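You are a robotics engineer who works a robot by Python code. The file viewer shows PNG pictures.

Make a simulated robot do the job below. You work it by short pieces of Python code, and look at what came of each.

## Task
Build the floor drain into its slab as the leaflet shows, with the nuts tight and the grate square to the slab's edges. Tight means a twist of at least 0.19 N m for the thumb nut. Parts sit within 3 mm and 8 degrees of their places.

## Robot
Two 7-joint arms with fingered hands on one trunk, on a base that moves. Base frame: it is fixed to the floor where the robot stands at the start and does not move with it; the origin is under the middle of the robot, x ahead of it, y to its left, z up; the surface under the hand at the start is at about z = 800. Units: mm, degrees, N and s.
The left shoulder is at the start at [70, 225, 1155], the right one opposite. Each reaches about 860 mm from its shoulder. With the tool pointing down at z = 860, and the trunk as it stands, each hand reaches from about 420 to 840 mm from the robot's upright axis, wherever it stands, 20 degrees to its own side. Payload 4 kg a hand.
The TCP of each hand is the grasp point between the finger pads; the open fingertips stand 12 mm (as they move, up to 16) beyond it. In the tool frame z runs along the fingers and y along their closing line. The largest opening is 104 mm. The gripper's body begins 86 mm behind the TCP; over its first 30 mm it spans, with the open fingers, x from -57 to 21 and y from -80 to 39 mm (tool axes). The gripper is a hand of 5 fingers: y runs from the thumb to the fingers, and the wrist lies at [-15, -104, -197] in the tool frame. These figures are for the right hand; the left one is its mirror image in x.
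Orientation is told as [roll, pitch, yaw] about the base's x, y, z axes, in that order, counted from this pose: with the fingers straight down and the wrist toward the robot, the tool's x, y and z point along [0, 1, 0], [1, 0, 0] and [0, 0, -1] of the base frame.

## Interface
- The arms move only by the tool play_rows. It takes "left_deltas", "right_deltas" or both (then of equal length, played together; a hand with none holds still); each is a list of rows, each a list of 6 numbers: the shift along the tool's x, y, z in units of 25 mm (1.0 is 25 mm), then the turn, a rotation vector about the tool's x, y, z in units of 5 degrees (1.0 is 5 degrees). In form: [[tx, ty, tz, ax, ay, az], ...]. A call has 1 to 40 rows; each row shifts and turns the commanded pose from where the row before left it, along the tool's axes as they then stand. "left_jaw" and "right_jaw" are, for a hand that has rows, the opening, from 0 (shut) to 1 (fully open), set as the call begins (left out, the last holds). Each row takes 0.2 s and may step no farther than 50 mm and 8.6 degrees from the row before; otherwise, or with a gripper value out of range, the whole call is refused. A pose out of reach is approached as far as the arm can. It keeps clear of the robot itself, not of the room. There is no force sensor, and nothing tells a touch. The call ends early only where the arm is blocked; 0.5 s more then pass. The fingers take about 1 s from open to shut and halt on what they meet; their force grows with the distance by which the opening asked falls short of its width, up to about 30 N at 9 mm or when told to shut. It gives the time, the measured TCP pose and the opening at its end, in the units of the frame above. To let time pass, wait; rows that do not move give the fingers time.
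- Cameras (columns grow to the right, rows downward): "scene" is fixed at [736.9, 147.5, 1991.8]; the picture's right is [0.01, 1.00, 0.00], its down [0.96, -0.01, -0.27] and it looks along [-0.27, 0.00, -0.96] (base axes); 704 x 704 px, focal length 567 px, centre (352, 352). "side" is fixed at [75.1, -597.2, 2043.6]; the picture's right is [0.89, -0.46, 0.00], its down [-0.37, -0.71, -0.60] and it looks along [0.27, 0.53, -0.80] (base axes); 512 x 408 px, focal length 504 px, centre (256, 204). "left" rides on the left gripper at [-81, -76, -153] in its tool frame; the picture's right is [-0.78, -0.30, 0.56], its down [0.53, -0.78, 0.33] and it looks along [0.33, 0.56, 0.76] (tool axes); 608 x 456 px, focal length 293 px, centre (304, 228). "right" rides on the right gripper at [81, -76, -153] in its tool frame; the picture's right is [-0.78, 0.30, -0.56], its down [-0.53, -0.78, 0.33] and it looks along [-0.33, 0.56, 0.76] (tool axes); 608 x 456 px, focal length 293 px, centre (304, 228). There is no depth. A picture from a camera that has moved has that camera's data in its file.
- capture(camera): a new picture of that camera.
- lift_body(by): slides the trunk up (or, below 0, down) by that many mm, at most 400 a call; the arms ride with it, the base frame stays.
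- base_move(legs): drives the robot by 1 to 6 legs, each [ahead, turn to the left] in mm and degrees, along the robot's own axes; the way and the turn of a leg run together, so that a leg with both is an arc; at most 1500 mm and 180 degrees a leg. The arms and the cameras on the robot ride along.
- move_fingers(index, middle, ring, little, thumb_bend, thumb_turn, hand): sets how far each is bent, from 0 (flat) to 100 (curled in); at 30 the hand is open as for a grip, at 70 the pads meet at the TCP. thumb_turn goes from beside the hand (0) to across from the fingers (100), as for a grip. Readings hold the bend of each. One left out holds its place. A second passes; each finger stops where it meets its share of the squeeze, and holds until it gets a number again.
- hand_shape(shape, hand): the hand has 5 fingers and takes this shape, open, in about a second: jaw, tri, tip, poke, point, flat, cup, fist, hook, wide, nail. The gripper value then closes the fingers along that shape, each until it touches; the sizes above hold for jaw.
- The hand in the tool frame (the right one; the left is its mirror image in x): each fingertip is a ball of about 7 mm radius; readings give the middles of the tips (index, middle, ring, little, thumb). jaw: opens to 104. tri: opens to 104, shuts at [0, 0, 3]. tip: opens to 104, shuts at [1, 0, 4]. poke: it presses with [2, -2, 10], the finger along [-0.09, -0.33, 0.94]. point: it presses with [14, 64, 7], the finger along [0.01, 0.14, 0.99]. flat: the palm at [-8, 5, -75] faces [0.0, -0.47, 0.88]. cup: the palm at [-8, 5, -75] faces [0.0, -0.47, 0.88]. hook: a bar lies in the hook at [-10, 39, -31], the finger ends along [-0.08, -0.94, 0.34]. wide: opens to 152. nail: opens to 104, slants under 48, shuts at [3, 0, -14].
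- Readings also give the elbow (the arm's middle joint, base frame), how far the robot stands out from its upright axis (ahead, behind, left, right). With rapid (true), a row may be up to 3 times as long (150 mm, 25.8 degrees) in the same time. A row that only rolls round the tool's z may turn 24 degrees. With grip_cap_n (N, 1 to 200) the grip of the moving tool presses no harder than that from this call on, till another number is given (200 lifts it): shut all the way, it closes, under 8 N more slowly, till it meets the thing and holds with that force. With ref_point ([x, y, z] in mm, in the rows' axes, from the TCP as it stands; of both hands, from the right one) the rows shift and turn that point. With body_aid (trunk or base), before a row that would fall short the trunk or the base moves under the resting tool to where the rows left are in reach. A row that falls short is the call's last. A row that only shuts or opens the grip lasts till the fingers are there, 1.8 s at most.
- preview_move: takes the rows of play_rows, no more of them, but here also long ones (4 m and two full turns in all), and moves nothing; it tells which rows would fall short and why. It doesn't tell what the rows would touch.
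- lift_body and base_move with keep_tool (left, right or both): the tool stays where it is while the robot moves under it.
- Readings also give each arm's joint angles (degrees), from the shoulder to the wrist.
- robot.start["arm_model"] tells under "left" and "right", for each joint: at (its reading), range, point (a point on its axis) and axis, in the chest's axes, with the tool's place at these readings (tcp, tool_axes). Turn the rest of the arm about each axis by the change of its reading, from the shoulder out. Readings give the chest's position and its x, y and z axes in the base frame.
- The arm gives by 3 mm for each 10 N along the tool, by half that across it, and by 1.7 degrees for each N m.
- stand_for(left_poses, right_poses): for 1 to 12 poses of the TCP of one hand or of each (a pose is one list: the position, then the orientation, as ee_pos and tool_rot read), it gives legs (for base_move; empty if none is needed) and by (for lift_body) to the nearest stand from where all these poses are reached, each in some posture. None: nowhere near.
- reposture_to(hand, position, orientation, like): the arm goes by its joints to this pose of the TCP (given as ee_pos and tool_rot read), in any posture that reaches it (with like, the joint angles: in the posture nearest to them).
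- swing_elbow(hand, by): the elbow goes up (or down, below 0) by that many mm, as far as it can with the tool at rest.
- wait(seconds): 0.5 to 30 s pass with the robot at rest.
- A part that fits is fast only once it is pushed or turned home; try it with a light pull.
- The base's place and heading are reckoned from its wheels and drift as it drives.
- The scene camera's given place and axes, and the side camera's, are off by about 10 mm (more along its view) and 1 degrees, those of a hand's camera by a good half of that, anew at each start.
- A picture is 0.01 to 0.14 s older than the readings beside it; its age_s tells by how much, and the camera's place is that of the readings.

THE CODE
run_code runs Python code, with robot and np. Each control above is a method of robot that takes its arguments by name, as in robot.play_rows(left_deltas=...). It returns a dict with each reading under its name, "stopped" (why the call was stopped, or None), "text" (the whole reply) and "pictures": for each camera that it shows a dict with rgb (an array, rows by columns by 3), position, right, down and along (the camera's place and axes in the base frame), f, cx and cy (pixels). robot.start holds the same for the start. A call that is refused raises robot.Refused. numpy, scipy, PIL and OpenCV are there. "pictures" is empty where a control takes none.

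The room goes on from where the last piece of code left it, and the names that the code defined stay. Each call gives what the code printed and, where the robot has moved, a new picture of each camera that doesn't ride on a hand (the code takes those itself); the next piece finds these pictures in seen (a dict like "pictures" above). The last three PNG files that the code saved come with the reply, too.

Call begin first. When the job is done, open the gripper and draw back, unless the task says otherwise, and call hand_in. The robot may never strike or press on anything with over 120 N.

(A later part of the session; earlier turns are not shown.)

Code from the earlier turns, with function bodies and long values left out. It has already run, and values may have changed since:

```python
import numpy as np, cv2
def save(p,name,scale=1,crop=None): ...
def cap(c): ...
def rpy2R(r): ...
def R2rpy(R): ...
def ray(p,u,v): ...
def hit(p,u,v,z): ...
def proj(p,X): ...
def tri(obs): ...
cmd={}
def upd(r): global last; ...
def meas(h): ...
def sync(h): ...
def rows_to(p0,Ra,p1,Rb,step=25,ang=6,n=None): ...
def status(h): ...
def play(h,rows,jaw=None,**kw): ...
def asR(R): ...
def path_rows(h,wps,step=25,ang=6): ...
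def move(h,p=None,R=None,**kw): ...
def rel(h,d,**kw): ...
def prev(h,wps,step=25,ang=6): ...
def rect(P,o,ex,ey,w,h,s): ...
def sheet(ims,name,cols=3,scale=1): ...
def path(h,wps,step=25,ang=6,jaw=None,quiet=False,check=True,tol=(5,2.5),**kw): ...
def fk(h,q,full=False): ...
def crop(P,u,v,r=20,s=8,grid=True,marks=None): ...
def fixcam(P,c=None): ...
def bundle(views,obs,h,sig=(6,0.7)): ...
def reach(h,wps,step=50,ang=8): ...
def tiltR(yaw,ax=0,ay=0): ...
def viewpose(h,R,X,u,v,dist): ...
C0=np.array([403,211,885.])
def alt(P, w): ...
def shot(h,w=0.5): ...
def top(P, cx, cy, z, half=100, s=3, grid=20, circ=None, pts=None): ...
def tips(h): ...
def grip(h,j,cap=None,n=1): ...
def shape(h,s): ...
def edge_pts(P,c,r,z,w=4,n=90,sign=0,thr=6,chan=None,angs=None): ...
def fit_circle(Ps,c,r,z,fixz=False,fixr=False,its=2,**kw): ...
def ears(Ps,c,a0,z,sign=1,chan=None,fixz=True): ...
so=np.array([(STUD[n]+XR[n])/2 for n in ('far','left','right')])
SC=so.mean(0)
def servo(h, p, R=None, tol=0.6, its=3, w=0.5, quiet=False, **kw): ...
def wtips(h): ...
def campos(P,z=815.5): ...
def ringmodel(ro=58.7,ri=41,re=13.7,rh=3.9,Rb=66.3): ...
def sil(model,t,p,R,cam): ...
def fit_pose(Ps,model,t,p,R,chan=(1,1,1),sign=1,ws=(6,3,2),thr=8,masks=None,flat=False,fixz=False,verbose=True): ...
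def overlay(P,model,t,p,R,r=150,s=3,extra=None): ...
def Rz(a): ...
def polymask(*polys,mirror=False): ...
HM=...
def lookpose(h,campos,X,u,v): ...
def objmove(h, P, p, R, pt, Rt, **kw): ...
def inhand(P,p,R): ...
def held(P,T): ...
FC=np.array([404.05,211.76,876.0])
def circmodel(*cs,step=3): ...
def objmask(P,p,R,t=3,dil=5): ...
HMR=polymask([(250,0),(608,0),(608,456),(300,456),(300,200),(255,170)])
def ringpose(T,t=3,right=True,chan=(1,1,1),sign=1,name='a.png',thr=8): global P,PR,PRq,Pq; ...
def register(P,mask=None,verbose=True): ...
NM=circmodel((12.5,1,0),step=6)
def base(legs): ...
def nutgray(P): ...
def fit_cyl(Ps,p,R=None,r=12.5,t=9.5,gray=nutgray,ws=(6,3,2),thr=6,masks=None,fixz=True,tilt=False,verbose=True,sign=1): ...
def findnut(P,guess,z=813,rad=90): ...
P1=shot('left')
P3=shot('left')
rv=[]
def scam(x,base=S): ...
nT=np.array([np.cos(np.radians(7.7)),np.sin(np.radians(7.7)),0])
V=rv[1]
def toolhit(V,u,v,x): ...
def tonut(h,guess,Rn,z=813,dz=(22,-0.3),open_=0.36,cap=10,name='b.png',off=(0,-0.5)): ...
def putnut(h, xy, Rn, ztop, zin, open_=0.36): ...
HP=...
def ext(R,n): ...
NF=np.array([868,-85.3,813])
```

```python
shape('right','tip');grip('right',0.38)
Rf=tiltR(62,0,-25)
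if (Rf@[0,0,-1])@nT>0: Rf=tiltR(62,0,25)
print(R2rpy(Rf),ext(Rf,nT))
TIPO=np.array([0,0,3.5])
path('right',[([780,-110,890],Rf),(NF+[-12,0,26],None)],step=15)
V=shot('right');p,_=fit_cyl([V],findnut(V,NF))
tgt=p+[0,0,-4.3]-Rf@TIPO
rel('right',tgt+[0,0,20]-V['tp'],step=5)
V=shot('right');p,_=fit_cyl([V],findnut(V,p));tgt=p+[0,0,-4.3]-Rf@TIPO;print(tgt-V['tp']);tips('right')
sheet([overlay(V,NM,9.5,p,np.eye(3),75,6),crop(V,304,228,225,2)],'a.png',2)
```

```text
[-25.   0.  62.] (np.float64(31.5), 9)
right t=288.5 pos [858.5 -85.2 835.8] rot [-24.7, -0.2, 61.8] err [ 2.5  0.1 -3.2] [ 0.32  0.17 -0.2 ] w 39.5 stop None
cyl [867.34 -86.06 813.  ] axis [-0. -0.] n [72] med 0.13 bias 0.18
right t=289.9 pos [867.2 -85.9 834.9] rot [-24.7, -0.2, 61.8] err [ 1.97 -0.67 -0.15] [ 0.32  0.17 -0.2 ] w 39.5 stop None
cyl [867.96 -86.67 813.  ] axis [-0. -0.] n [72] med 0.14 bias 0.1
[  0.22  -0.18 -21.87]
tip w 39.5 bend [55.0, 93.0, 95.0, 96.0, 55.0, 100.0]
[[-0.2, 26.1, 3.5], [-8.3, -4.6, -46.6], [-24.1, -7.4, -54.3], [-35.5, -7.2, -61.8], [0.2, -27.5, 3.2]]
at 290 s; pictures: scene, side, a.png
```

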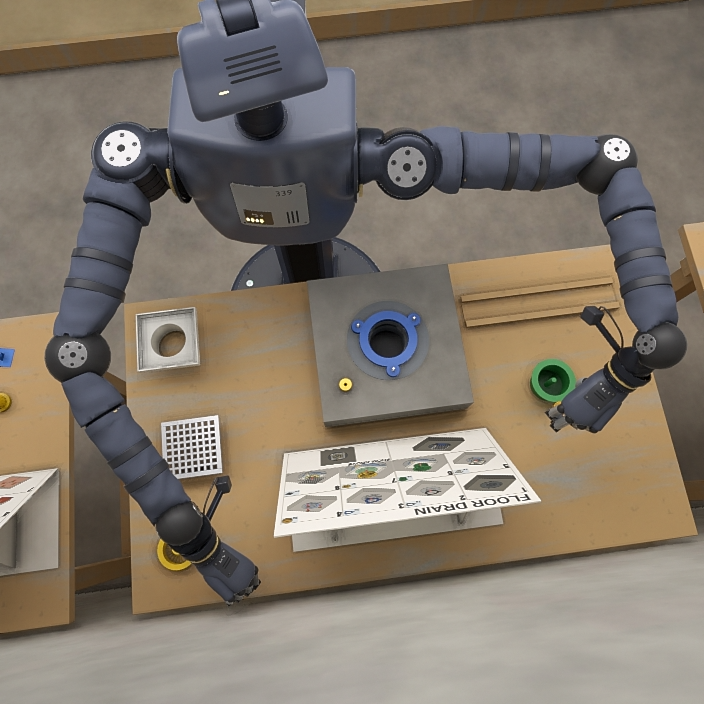

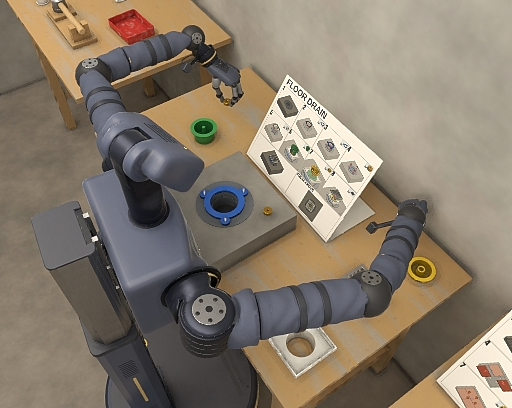

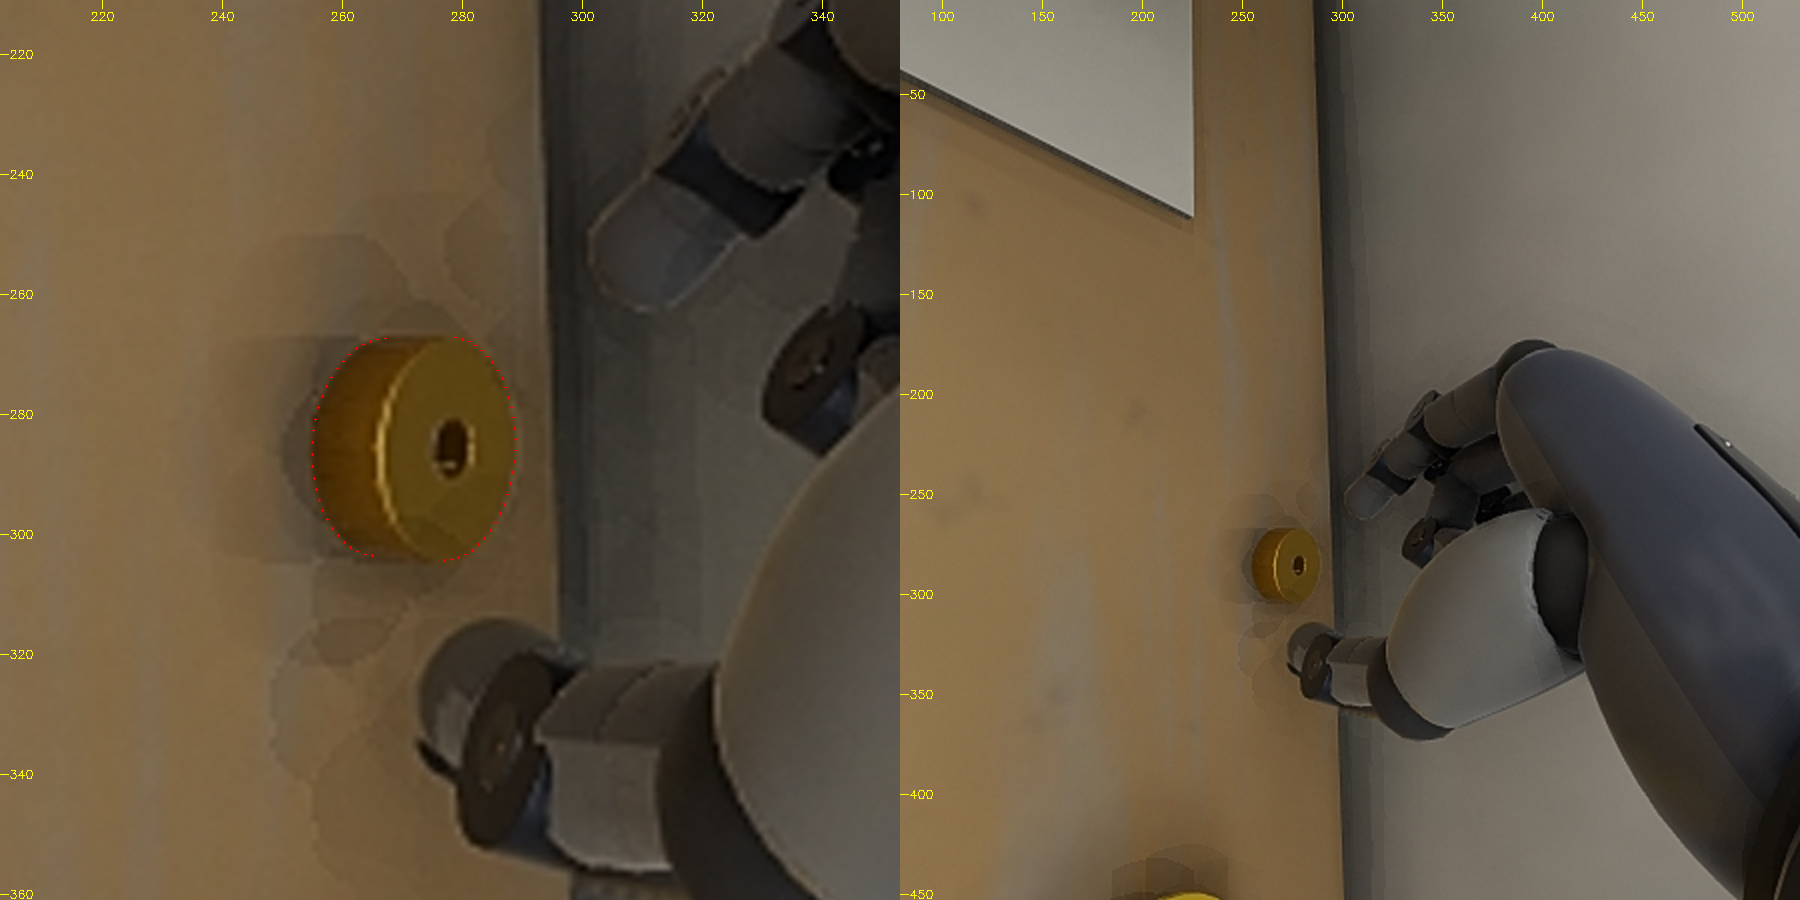

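```python
rel('right',tgt-V['tp'],step=4)
V1=shot('right');p,_=fit_cyl([V1],p);print('nut mid in hand',inhand(V1,p+[0,0,-4.3],np.eye(3))[0],V1['tp'])
grip('right',0,cap=7);upd(robot.wait(seconds=0.5));tips('right');V2=shot('right')
rel('right',[-3,0,20],step=5);V3=shot('right');tips('right')
sheet([crop(W,300,285,60,5) for W in (V1,V2,V3)],'a.png',3)
```

```text
right t=291.8 pos [865.6 -85.8 812. ] rot [-24.8, -0.2, 61.8] err [ 0.14 -0.39 -1.18] [ 0.27  0.08 -0.2 ] w 39.5 stop None
cyl [868.55 -86.18 813.  ] axis [-0.  0.] n [72] med 0.13 bias 0.12
nut mid in hand [-0.81  1.17  4.83] [865.55 -85.92 812.74]
tip w 19.9 bend [63.0, 99.0, 100.0, 100.0, 62.0, 100.0]
[[-0.4, 15.7, 4.4], [-8.3, -2.9, -56.3], [-23.7, -4.9, -64.4], [-35.9, -6.8, -68.8], [0.0, -18.0, 2.9]]
right t=296.4 pos [862.8 -88.2 831.4] rot [-24.7, -0.2, 61.8] err [ 0.34 -2.79 -1.78] [ 0.32  0.17 -0.2 ] w 20.2 stop None
tip w 20.2 bend [62.0, 98.0, 99.0, 100.0, 62.0, 100.0]
[[1.5, 16.1, 3.6], [-7.5, -3.0, -55.8], [-26.0, -5.9, -61.8], [-36.4, -7.2, -66.1], [0.0, -18.0, 2.9]]
at 297 s; pictures: scene, side, a.png
```

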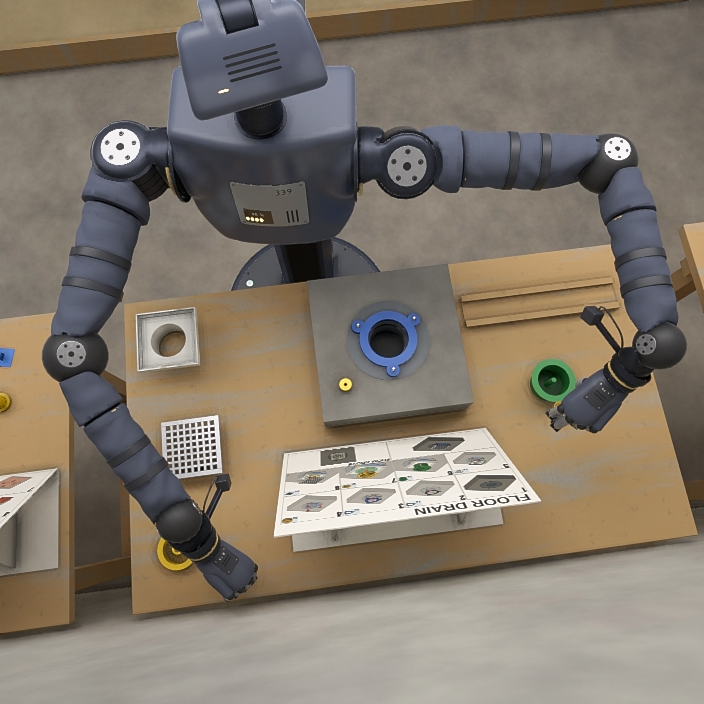

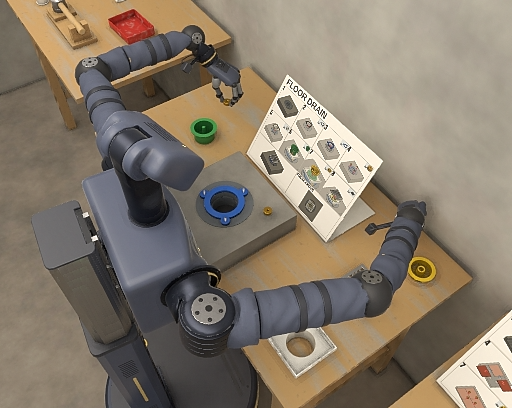

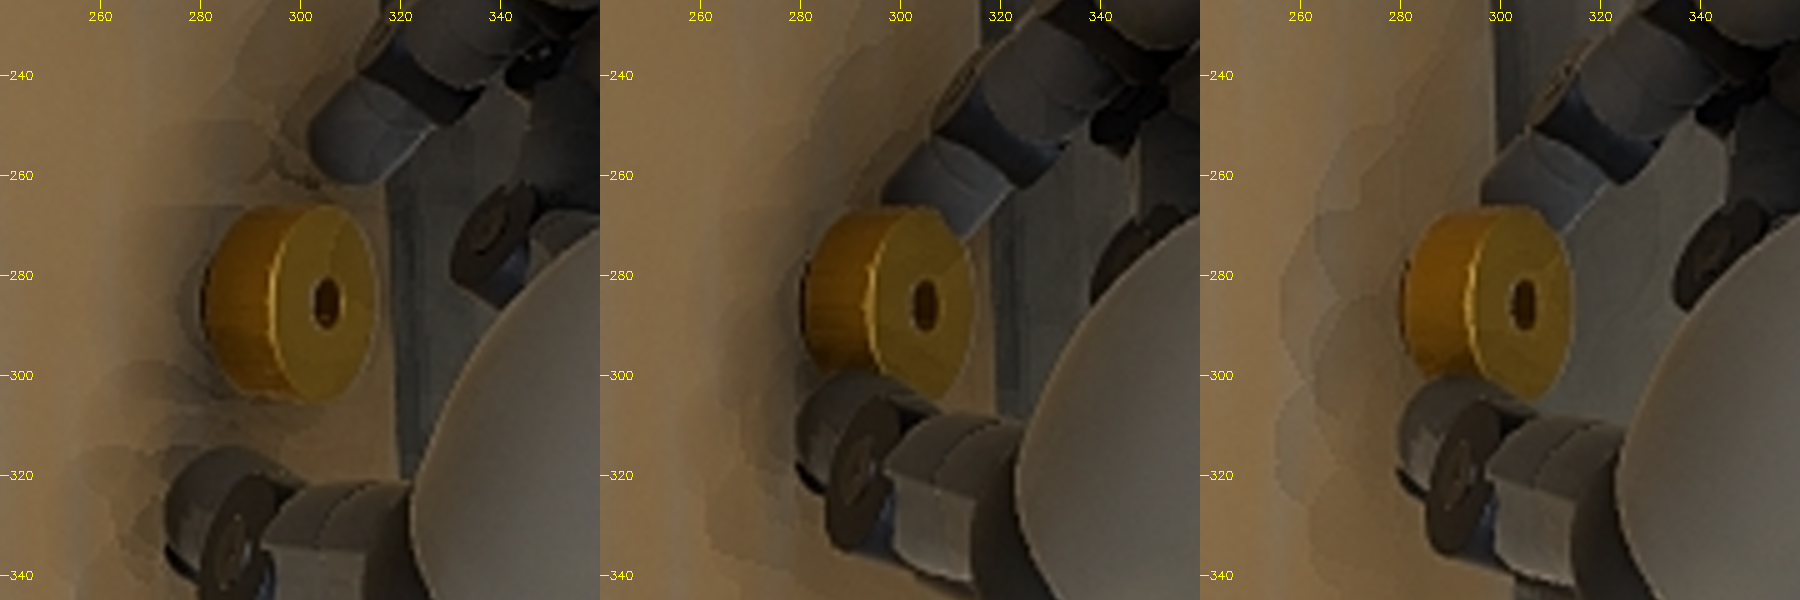

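```python
path('right',[([800,-110,890],None),([520,-70,950],None)],step=18)
NB_=putnut('right',[450,100],Rf,887.5,-0.3,open_=0.38)
```

```text
right t=301.8 pos [520.1 -71.8 947.9] rot [-24.8, -0.3, 61.8] err [ 0.1 -1.8 -2.1] [ 0.36  0.04 -0.2 ] w 19.5 stop None
right t=306.9 pos [452.9  99.  887.6] rot [-24.8, -0.2, 61.8] err [ 0.92 -1.1  -1.76] [ 0.27  0.08 -0.2 ] w 19.4 stop None
right t=311.0 pos [452.  100.  918.5] rot [-24.8, -0.2, 61.8] err [ 0.02 -0.1  -0.86] [ 0.27  0.08 -0.2 ] w 38.1 stop None
cyl [453.76  98.06 887.5 ] axis [-0. -0.] n [72] med 0.02 bias 0.74
at 311 s; pictures: scene, side, a.png
```

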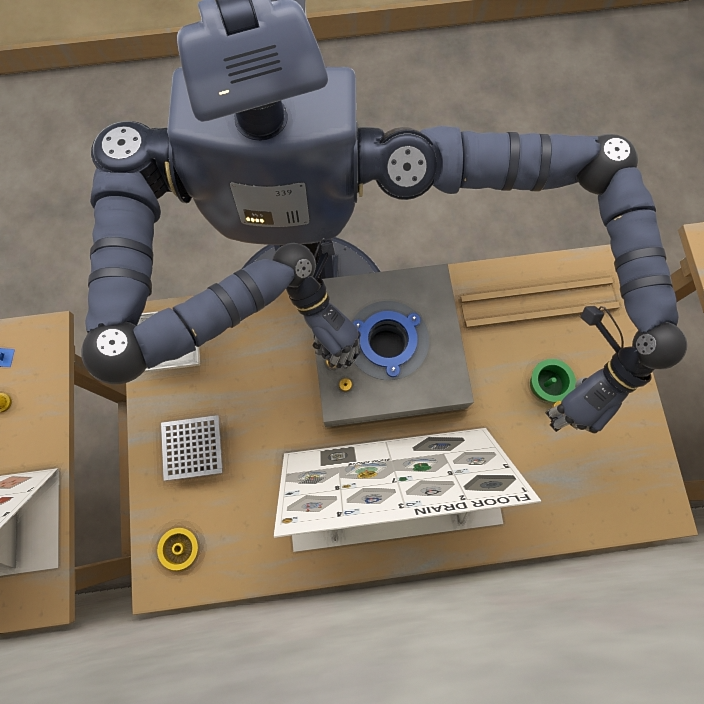

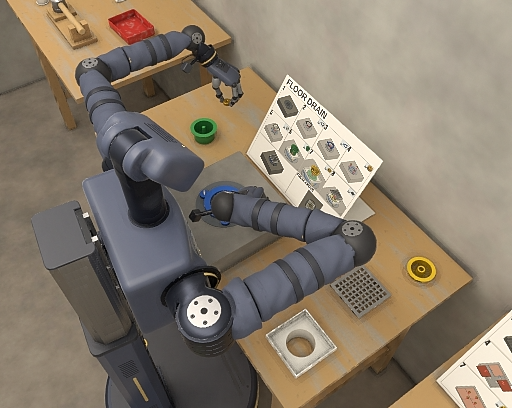

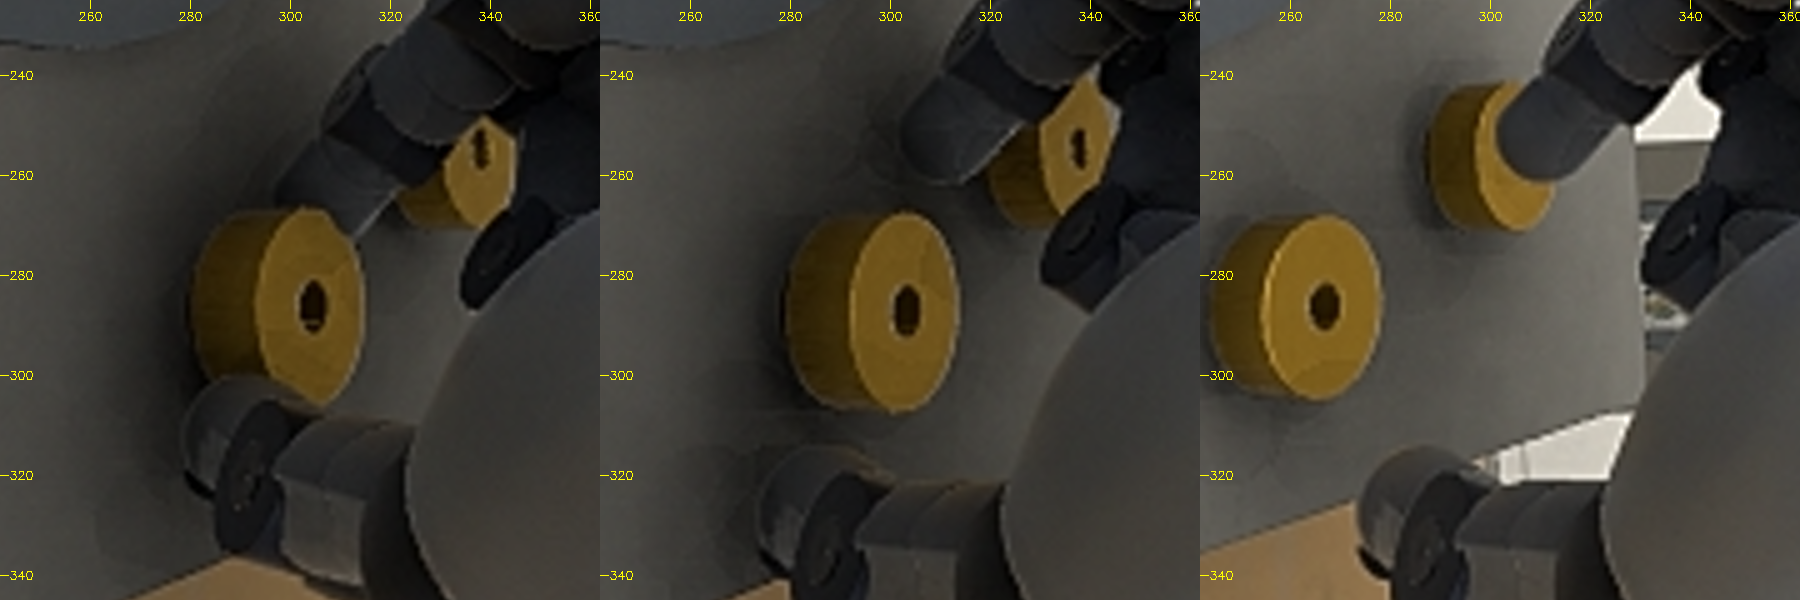

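```python
path('right',[([460,80,970],None),([520,-150,1020],tiltR(45))],step=20)
move('left',[560,480,990],step=20)
base([[-125,0]])
def studs_in(Ps,name='a.png'):
    ims=[]
    for k,P in enumerate(Ps):
        for n in range(3):
            u,v=proj(P,so[n]);ims.append(crop(P,u,v,14,10,marks=[u,v]));print(k,n,round(u,1),round(v,1))
    sheet(ims,name,6)
Ls=[]
for R_,u,v,d in [(tiltR(-60),440,250,270),(tiltR(-130),440,240,270),(tiltR(-190),440,250,270)]:
    move('left',viewpose('left',R_,C0,u,v,d),R_,step=20);Ls.append(shot('left'))
    register(Ls[-1],HM)
studs_in(Ls)
```

```text
right t=315.2 pos [ 518.3 -151.3 1019.8] rot [0.2, -0.2, 44.6] err [-1.7 -1.3 -0.2] [ 0.28 -0.   -0.4 ] w 38.1 stop None
left t=316.3 pos [561.2 478.7 990.2] rot [0.1, 0.1, -45.0] err [ 1.2 -1.3  0.2] [ 0.14 -0.   -0.  ] w 17.1 stop None
None [-7.5, -0.2, -0.1] [438.9, 480.4, 989.5] [396.6, -152.7, 1018.2] [511.0, 270.0, 621.0, 581.0]
left t=321.1 pos [462.8 257.3 986.1] rot [0.4, -0.2, -60.1] err [-1.62 -2.6  -1.26] [ 0.03 -0.45 -0.1 ] w 16.0 stop None
reg [-1.98  2.86  0.63] [180] 0.15
left t=324.3 pos [477.  169.7 984.5] rot [-0.1, 0.2, -129.8] err [-0.64 -2.54 -0.5 ] [ 0.22 -0.05  0.2 ] w 16.4 stop None
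reg [-1.41  2.39  0.44] [180] 0.16
left t=327.2 pos [399.  129.9 986.3] rot [0.0, -0.2, 169.9] err [-1.98 -2.62 -1.06] [ 0.03  0.2  -0.1 ] w 16.0 stop None
reg [-0.92  2.26  0.43] [180] 0.13
0 0 364.0 260.6
0 1 516.7 325.8
0 2 478.7 171.4
1 0 429.8 322.5
1 1 554.0 201.6
1 2 388.2 191.5
2 0 541.0 309.7
2 1 468.9 165.5
2 2 370.8 269.1
at 328 s; pictures: scene, side, a.png
```

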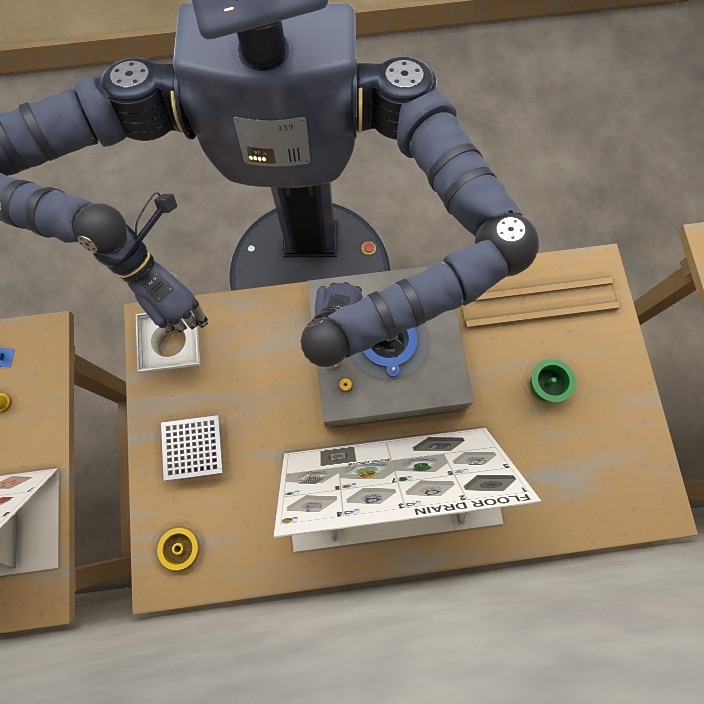

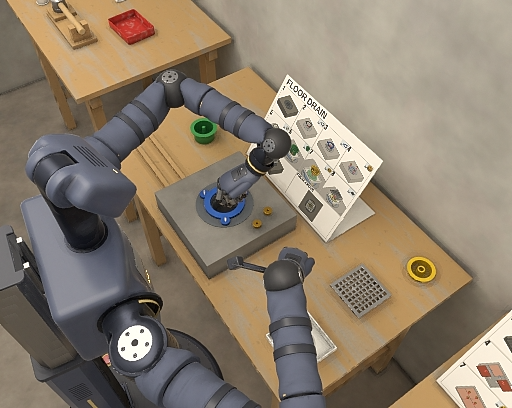

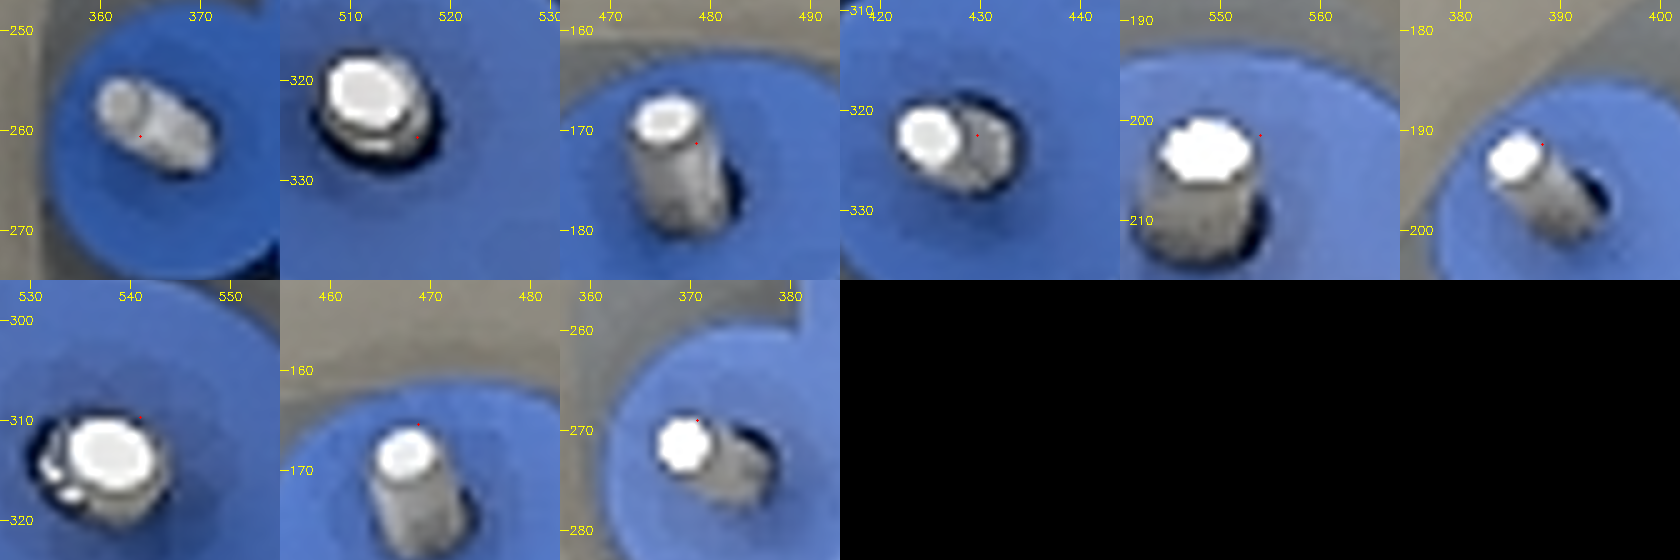

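```python
ob=[[(362.1,257.3),(511.8,321.3),(475.5,168.8)],[(424.9,322.6),(548.6,203.0),(385.5,192.8)],[(538.0,313.4),(467.6,168.3),(369.3,271.5)]]
sn=np.array([tri([(Ls[k],*ob[k][n]) for k in range(3)])[0] for n in range(3)]);print(sn-so)
dd=np.array([1.45,-2.5,0]);so=so+dd;FC=FC+dd;SC=SC+dd
Lq=[register(V,HM) for V in Ls]
sn=np.array([tri([(Lq[k],*ob[k][n]) for k in range(3)])[0] for n in range(3)]);print(sn-so)
TM=polymask([(260,299),(345,296),(345,345),(260,345)])
def nut_in_hand(V,guess=(0,0,1.5),zt=None,**kw):
    p0=V['tp']+V['tR']@np.array(guess,float)
    p,Rr=fit_cyl([V],p0,R=V['tR']@np.diag([1,-1,-1]),masks=[TM if V['h']=='left' else TM[:,::-1]],ws=(4,2),**kw)
    return p,Rr
for V in Ls:
    p,Rr=nut_in_hand(V);print(inhand(V,p,Rr)[0])
    p,Rr=nut_in_hand(V,tilt=True);print(inhand(V,p,Rr)[0],np.degrees(V['tR'].T@Rr[:,2]))
sheet([overlay(V,NM,9.5,p,Rr,40,10),crop(P3,315,285,40,10),crop(P1,315,285,40,10)],'a.png',3)
for k in range(3):
    o=[]
    for y in (-280,-265,-250,-50,-35,-20,0):
        ok,t=reach('left',[(so[k]+[0,0,30],tiltR(-150)),(so[k]+[0,0,5],None),(None,tiltR((y-150)/2)),(None,tiltR(y))]);o.append((y,ok))
    print(k,o)
```

```text
[[ 1.2  -2.75  1.59]
 [ 2.17 -2.49  1.5 ]
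 [ 1.82 -1.83  1.21]]
reg [-0.54  0.36  0.61] [180] 0.22
reg [ 0.05 -0.09  0.48] [180] 0.21
reg [ 0.52 -0.23  0.43] [180] 0.22
[[ 0.   -0.44  0.61]
 [ 0.26  0.12  0.39]
 [ 0.02  0.01  0.14]]
cyl [464.02 257.27 985.42] axis [-0.32  0.13] n [47] med 0.25 bias 1.01
[-0.4   0.21  1.5 ]
cyl [460.51 257.79 985.42] axis [-34.24   0.73] n [45] med 0.3 bias 0.67
[-3.18 -1.99  1.48] [-29.16 -17.46 -46.13]
cyl [477.33 169.7  982.62] axis [-0.08 -0.13] n [43] med 0.34 bias 0.94
[0.17 0.28 1.5 ]
cyl [476.38 170.41 982.62] axis [-9.53  6.54] n [44] med 0.24 bias 1.06
[-1.02  0.35  1.5 ] [-11.53   0.96 -56.12]
cyl [398.84 129.94 985.52] axis [ 0.03 -0.01] n [44] med 0.39 bias 0.56
[0.36 1.   1.5 ]
cyl [400.88 132.16 985.52] axis [13.26 26.1 ] n [39] med 0.46 bias 0.23
[-2.19 -0.62  1.5 ] [-28.03  -8.45 -49.25]
0 [(-280, False), (-265, False), (-250, False), (-50, True), (-35, True), (-20, True), (0, True)]
1 [(-280, False), (-265, False), (-250, True), (-50, True), (-35, True), (-20, True), (0, False)]
2 [(-280, False), (-265, True), (-250, True), (-50, True), (-35, True), (-20, True), (0, False)]
at 328 s; pictures: scene, side
```

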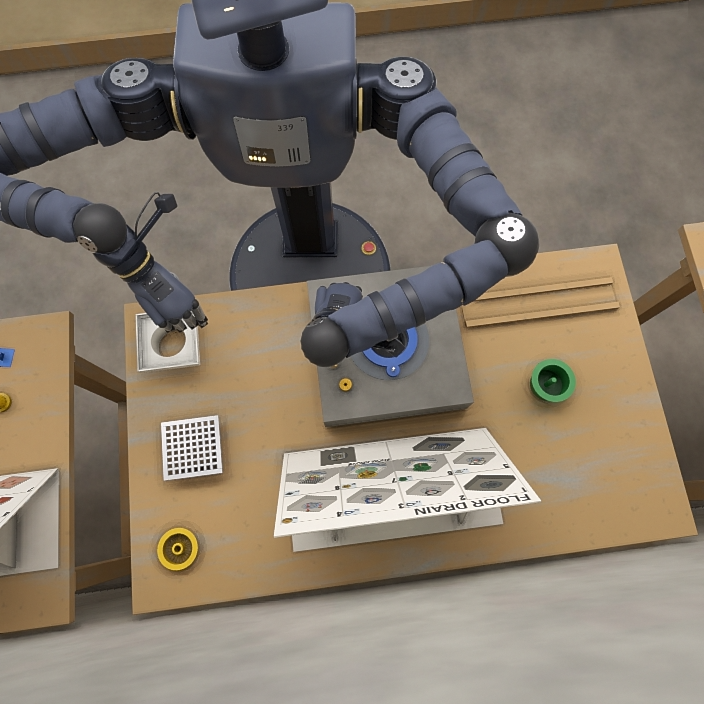

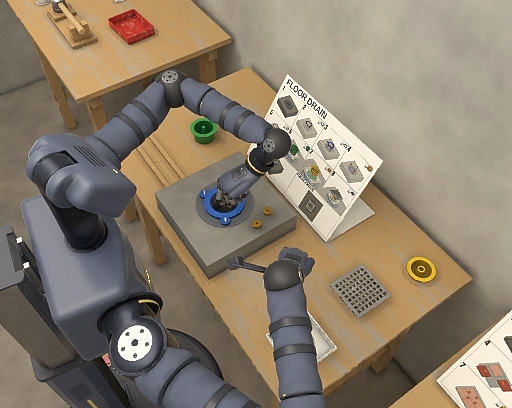

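```python
_sheet=sheet
def sheet(ims,name,cols=3,scale=1):
    w=max((np.asarray(i['rgb']) if isinstance(i,dict) else i).shape[1] for i in ims)*cols
    h=max((np.asarray(i['rgb']) if isinstance(i,dict) else i).shape[0] for i in ims)*((len(ims)+cols-1)//cols)
    _sheet(ims,name,cols,min(scale,1900/w,1900/h))
sheet([crop(V,315,285,36,8) for V in Ls+[P3,P1]],'a.png',3)
```

```text
at 328 s; pictures: a.png
```

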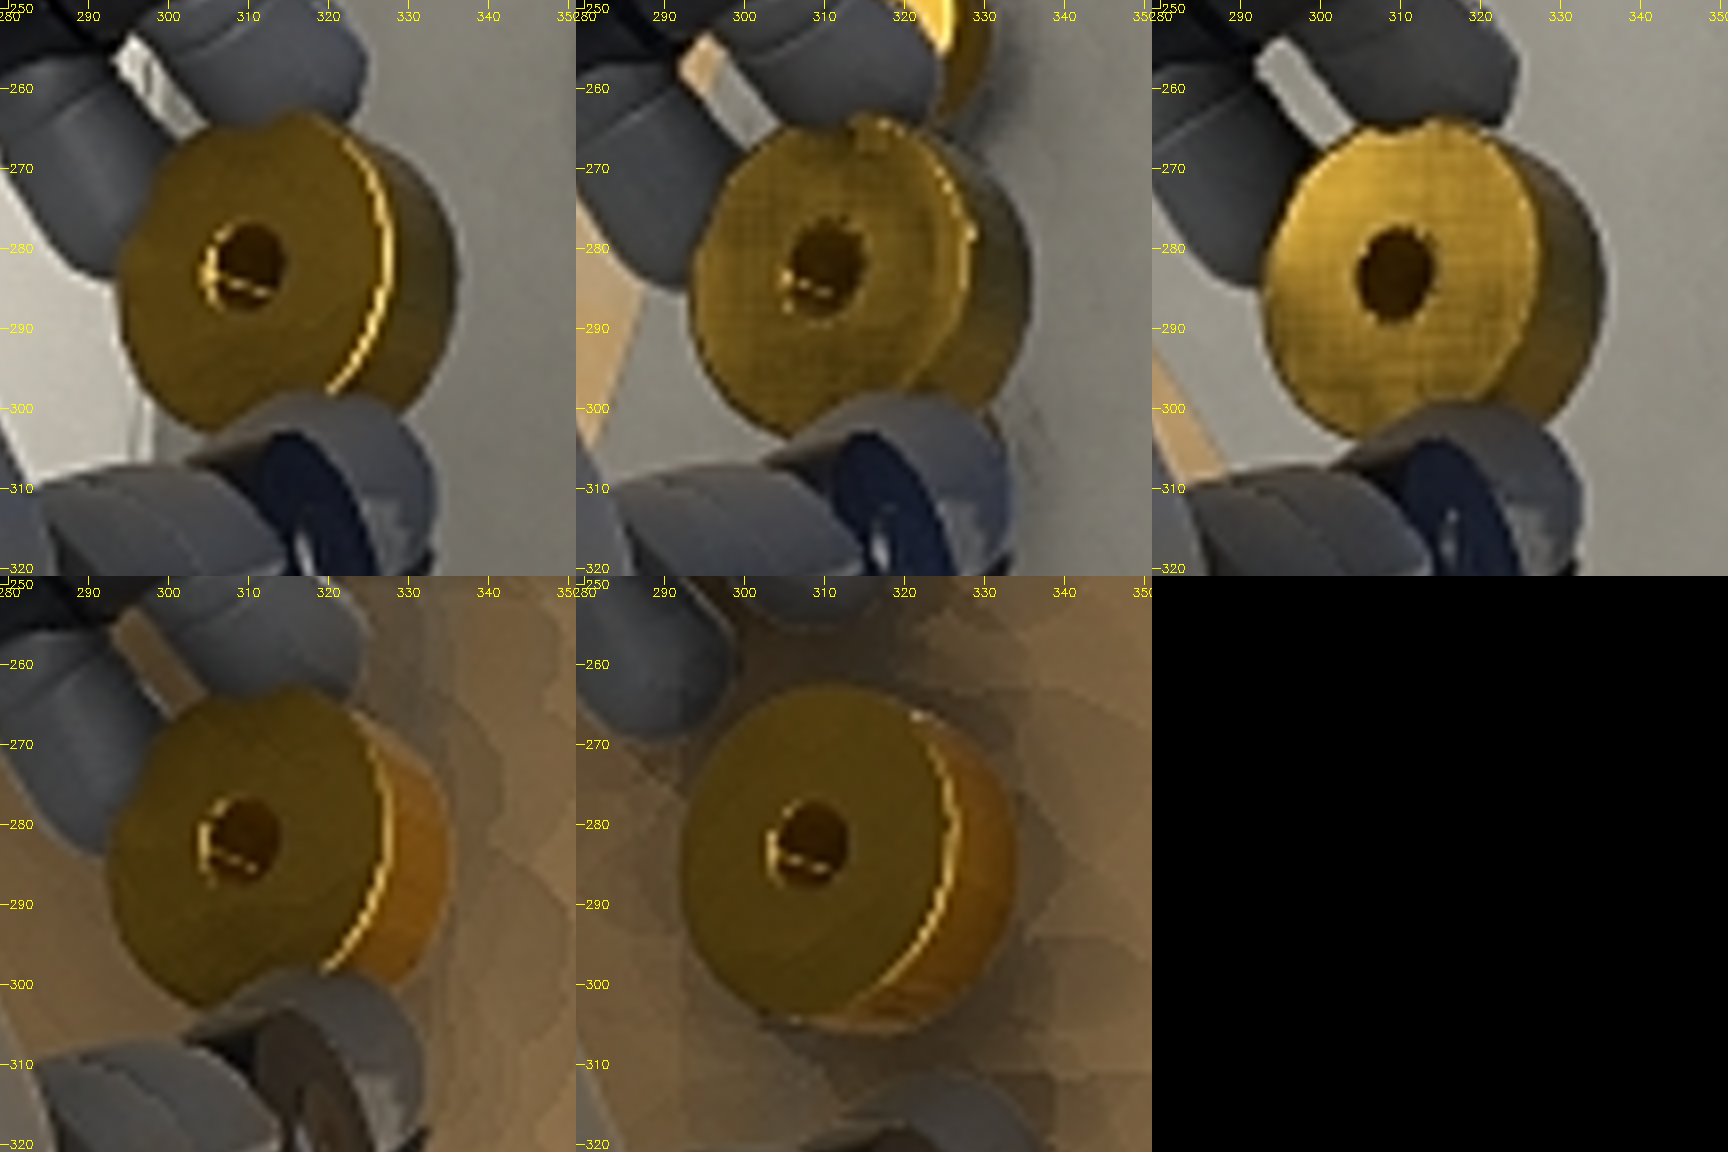

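```python
def yawof(h): 
    R_=cmd[h][1];return np.degrees(np.arctan2(R_[1,1],R_[0,1]))
path('left',[([380,230,960],tiltR(-110)),(so[1]+[0,0,30],tiltR(-30))],step=20)
shape('right','fist')
q,Rq=lookpose('right',[400,-50,1040],so[1],210,100);print(q,R2rpy(Rq))
path('right',[(q+[0,-40,70],Rq),(q,Rq)])
HMN=polymask([(0,150),(230,150),(302,185),(330,240),(342,275),(345,335),(300,372),(280,402),(180,400),(150,456),(0,456)])
def nutcheck(k,zin=1.5,name='a.png',right=True):
    global V,VR
    V=register(shot('left'),HMN)
    p,Rr=nut_in_hand(V,(0,0,zin));print('nut - stud',p-so[k],'tp',V['tp'],'hole px -> ',hit(V,309.8,282.5,p[2])-so[k])
    ims=[crop(V,*proj(V,so[k]),45,8,marks=proj(V,np.array([so[k]+[0,0,z] for z in (-12.5,-6,0,6,13,20)])))]
    if right:
        VR=register(shot('right',0),HMR)
        ims.append(crop(VR,*proj(VR,so[k]+[0,0,5]),30,12,marks=proj(VR,np.array([so[k]+[0,0,z] for z in (-12.5,-6,0,6,13,20)]))))
    sheet(ims,name,2);return p
p=nutcheck(1)
rel('left',so[1]+[0,0,13+4]-p,step=4)
p=nutcheck(1,name='b.png')
```

```text
left t=333.6 pos [364.6 260.1 926.5] rot [0.1, -0.3, -30.2] err [-0.4  -1.5  -0.94] [-0.06 -0.31 -0.2 ] w 15.0 stop None
[480.9   68.21 916.6 ] [  3.82 -19.6   85.16]
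right t=338.3 pos [479.7  69.6 916.4] rot [3.8, -19.3, 85.4] err [-1.2   1.39 -0.2 ] [-0.3   0.01  0.24] w 0.0 stop None
reg [-1.5  -1.53  1.14] [113] 0.15
cyl [363.6  258.64 925.9 ] axis [-0.4  -0.02] n [43] med 0.15 bias 1.02
nut - stud [-1.4  -2.96 28.45] tp [363.48 258.7  927.39] hole px ->  [-1.03 -3.84 28.45]
reg [ 0.63 -1.48 -0.54] [143] 0.25
left t=339.6 pos [366.6 263.6 914.5] rot [0.1, -0.3, -30.3] err [ 0.2  -0.95 -1.49] [-0.06 -0.31 -0.3 ] w 16.1 stop None
reg [-1.71 -1.11  1.29] [114] 0.23
cyl [364.92 261.91 914.35] axis [-0.33  0.03] n [40] med 0.18 bias 1.07
nut - stud [-0.08  0.31 16.91] tp [364.86 261.99 915.85] hole px ->  [ 0.35 -0.56 16.91]
reg [ 0.63 -1.45 -0.54] [146] 0.25
at 340 s; pictures: scene, side, a.png, b.png
```

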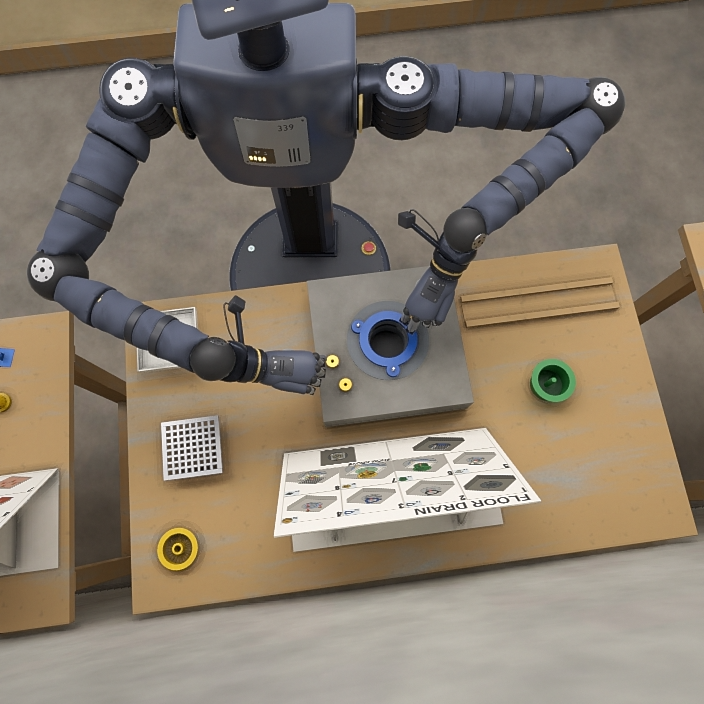

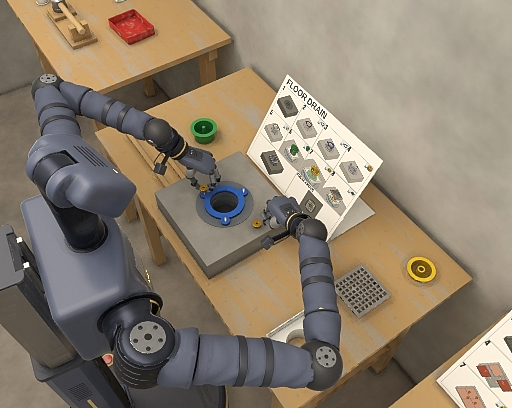

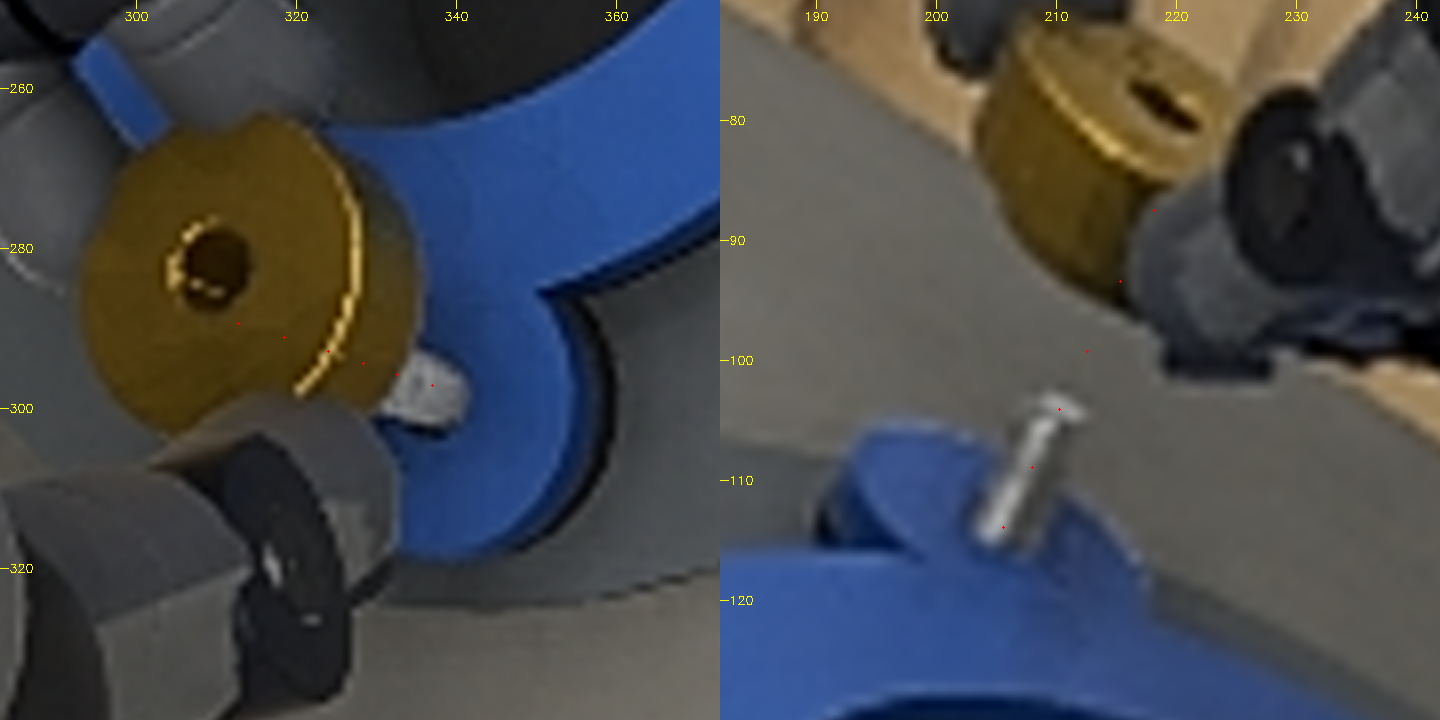

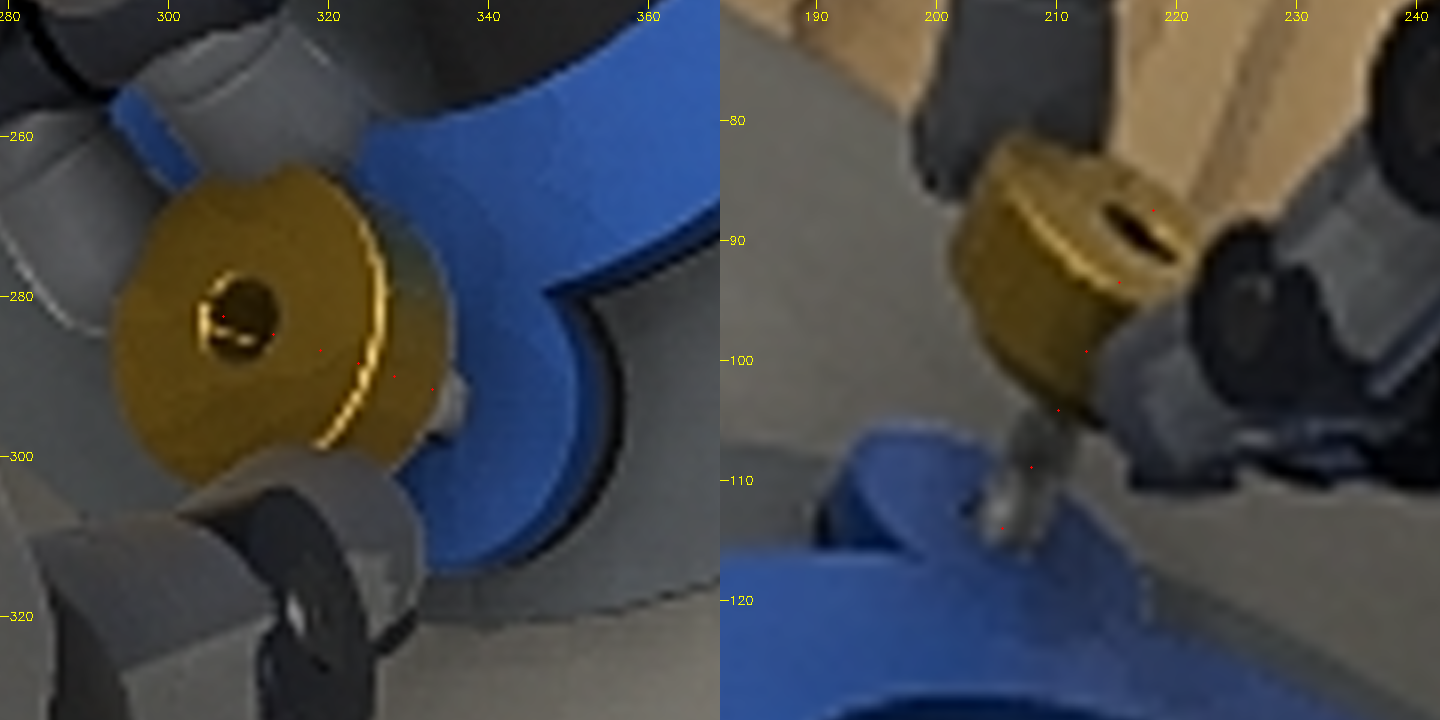

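```python
def holepx(V,u0,v0,r=7):
    a=np.asarray(V['rgb']).astype(float);u0i,v0i=int(u0),int(v0)
    g=a[v0i-r:v0i+r+1,u0i-r:u0i+r+1,1];w=np.clip(np.percentile(g,60)*0.6-g,0,None)
    vv,uu=np.mgrid[-r:r+1,-r:r+1];return np.array([u0i+.5+(w*uu).sum()/w.sum(),v0i+.5+(w*vv).sum()/w.sum()])
log=[]
rel('left',[0,0.2,-3],step=1);p=nutcheck(1);log+= [crop(V,315,285,36,6),crop(VR,211,100,24,9)];print(holepx(V,310,283))
rel('left',[0,0,-2],step=1);p=nutcheck(1);log+= [crop(V,315,285,36,6),crop(VR,211,100,24,9)];print(holepx(V,310,283))
rel('left',[0,0,-1.5],step=1);p=nutcheck(1);log+= [crop(V,315,285,36,6),crop(VR,211,100,24,9)];print(holepx(V,310,283))
sheet(log[0::2]+log[1::2],'b.png',3)
```

```text
left t=341.1 pos [365.8 263.4 911.9] rot [0.2, -0.3, -30.3] err [-0.6  -1.35 -1.09] [ 0.02 -0.36 -0.3 ] w 15.9 stop None
reg [-0.83 -1.91  1.1 ] [113] 0.18
cyl [365.08 261.13 911.13] axis [-0.4  -0.04] n [40] med 0.24 bias 1.04
nut - stud [ 0.08 -0.47 13.69] tp [365.15 261.38 912.63] hole px ->  [ 0.64 -1.16 13.69]
reg [ 0.63 -1.5  -0.42] [145] 0.25
[310.05 283.19]
left t=342.3 pos [367.2 264.  910.6] rot [0.2, -0.4, -30.4] err [ 0.8  -0.75 -0.39] [-0.03 -0.45 -0.4 ] w 15.9 stop None
reg [-1.43 -1.72  1.08] [113] 0.2
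cyl [365.78 261.11 910.22] axis [-0.43  0.03] n [40] med 0.1 bias 1.01
nut - stud [ 0.78 -0.49 12.78] tp [365.51 261.36 911.72] hole px ->  [ 1.   -1.18 12.78]
reg [ 0.68 -1.56 -0.41] [144] 0.25
[309.9  282.81]
left t=343.8 pos [366.4 263.9 907.4] rot [0.2, -0.3, -30.4] err [-0.   -0.85 -2.09] [ 0.02 -0.36 -0.4 ] w 15.8 stop None
reg [-1.76 -0.84  1.47] [113] 0.22
cyl [364.81 262.44 907.5 ] axis [-0.38 -0.  ] n [42] med 0.21 bias 1.02
nut - stud [-0.19  0.84 10.06] tp [364.84 262.52 909.  ] hole px ->  [ 0.33 -0.02 10.06]
reg [ 0.68 -1.44 -0.54] [146] 0.23
[310.31 283.07]
at 344 s; pictures: scene, side, a.png, b.png
```

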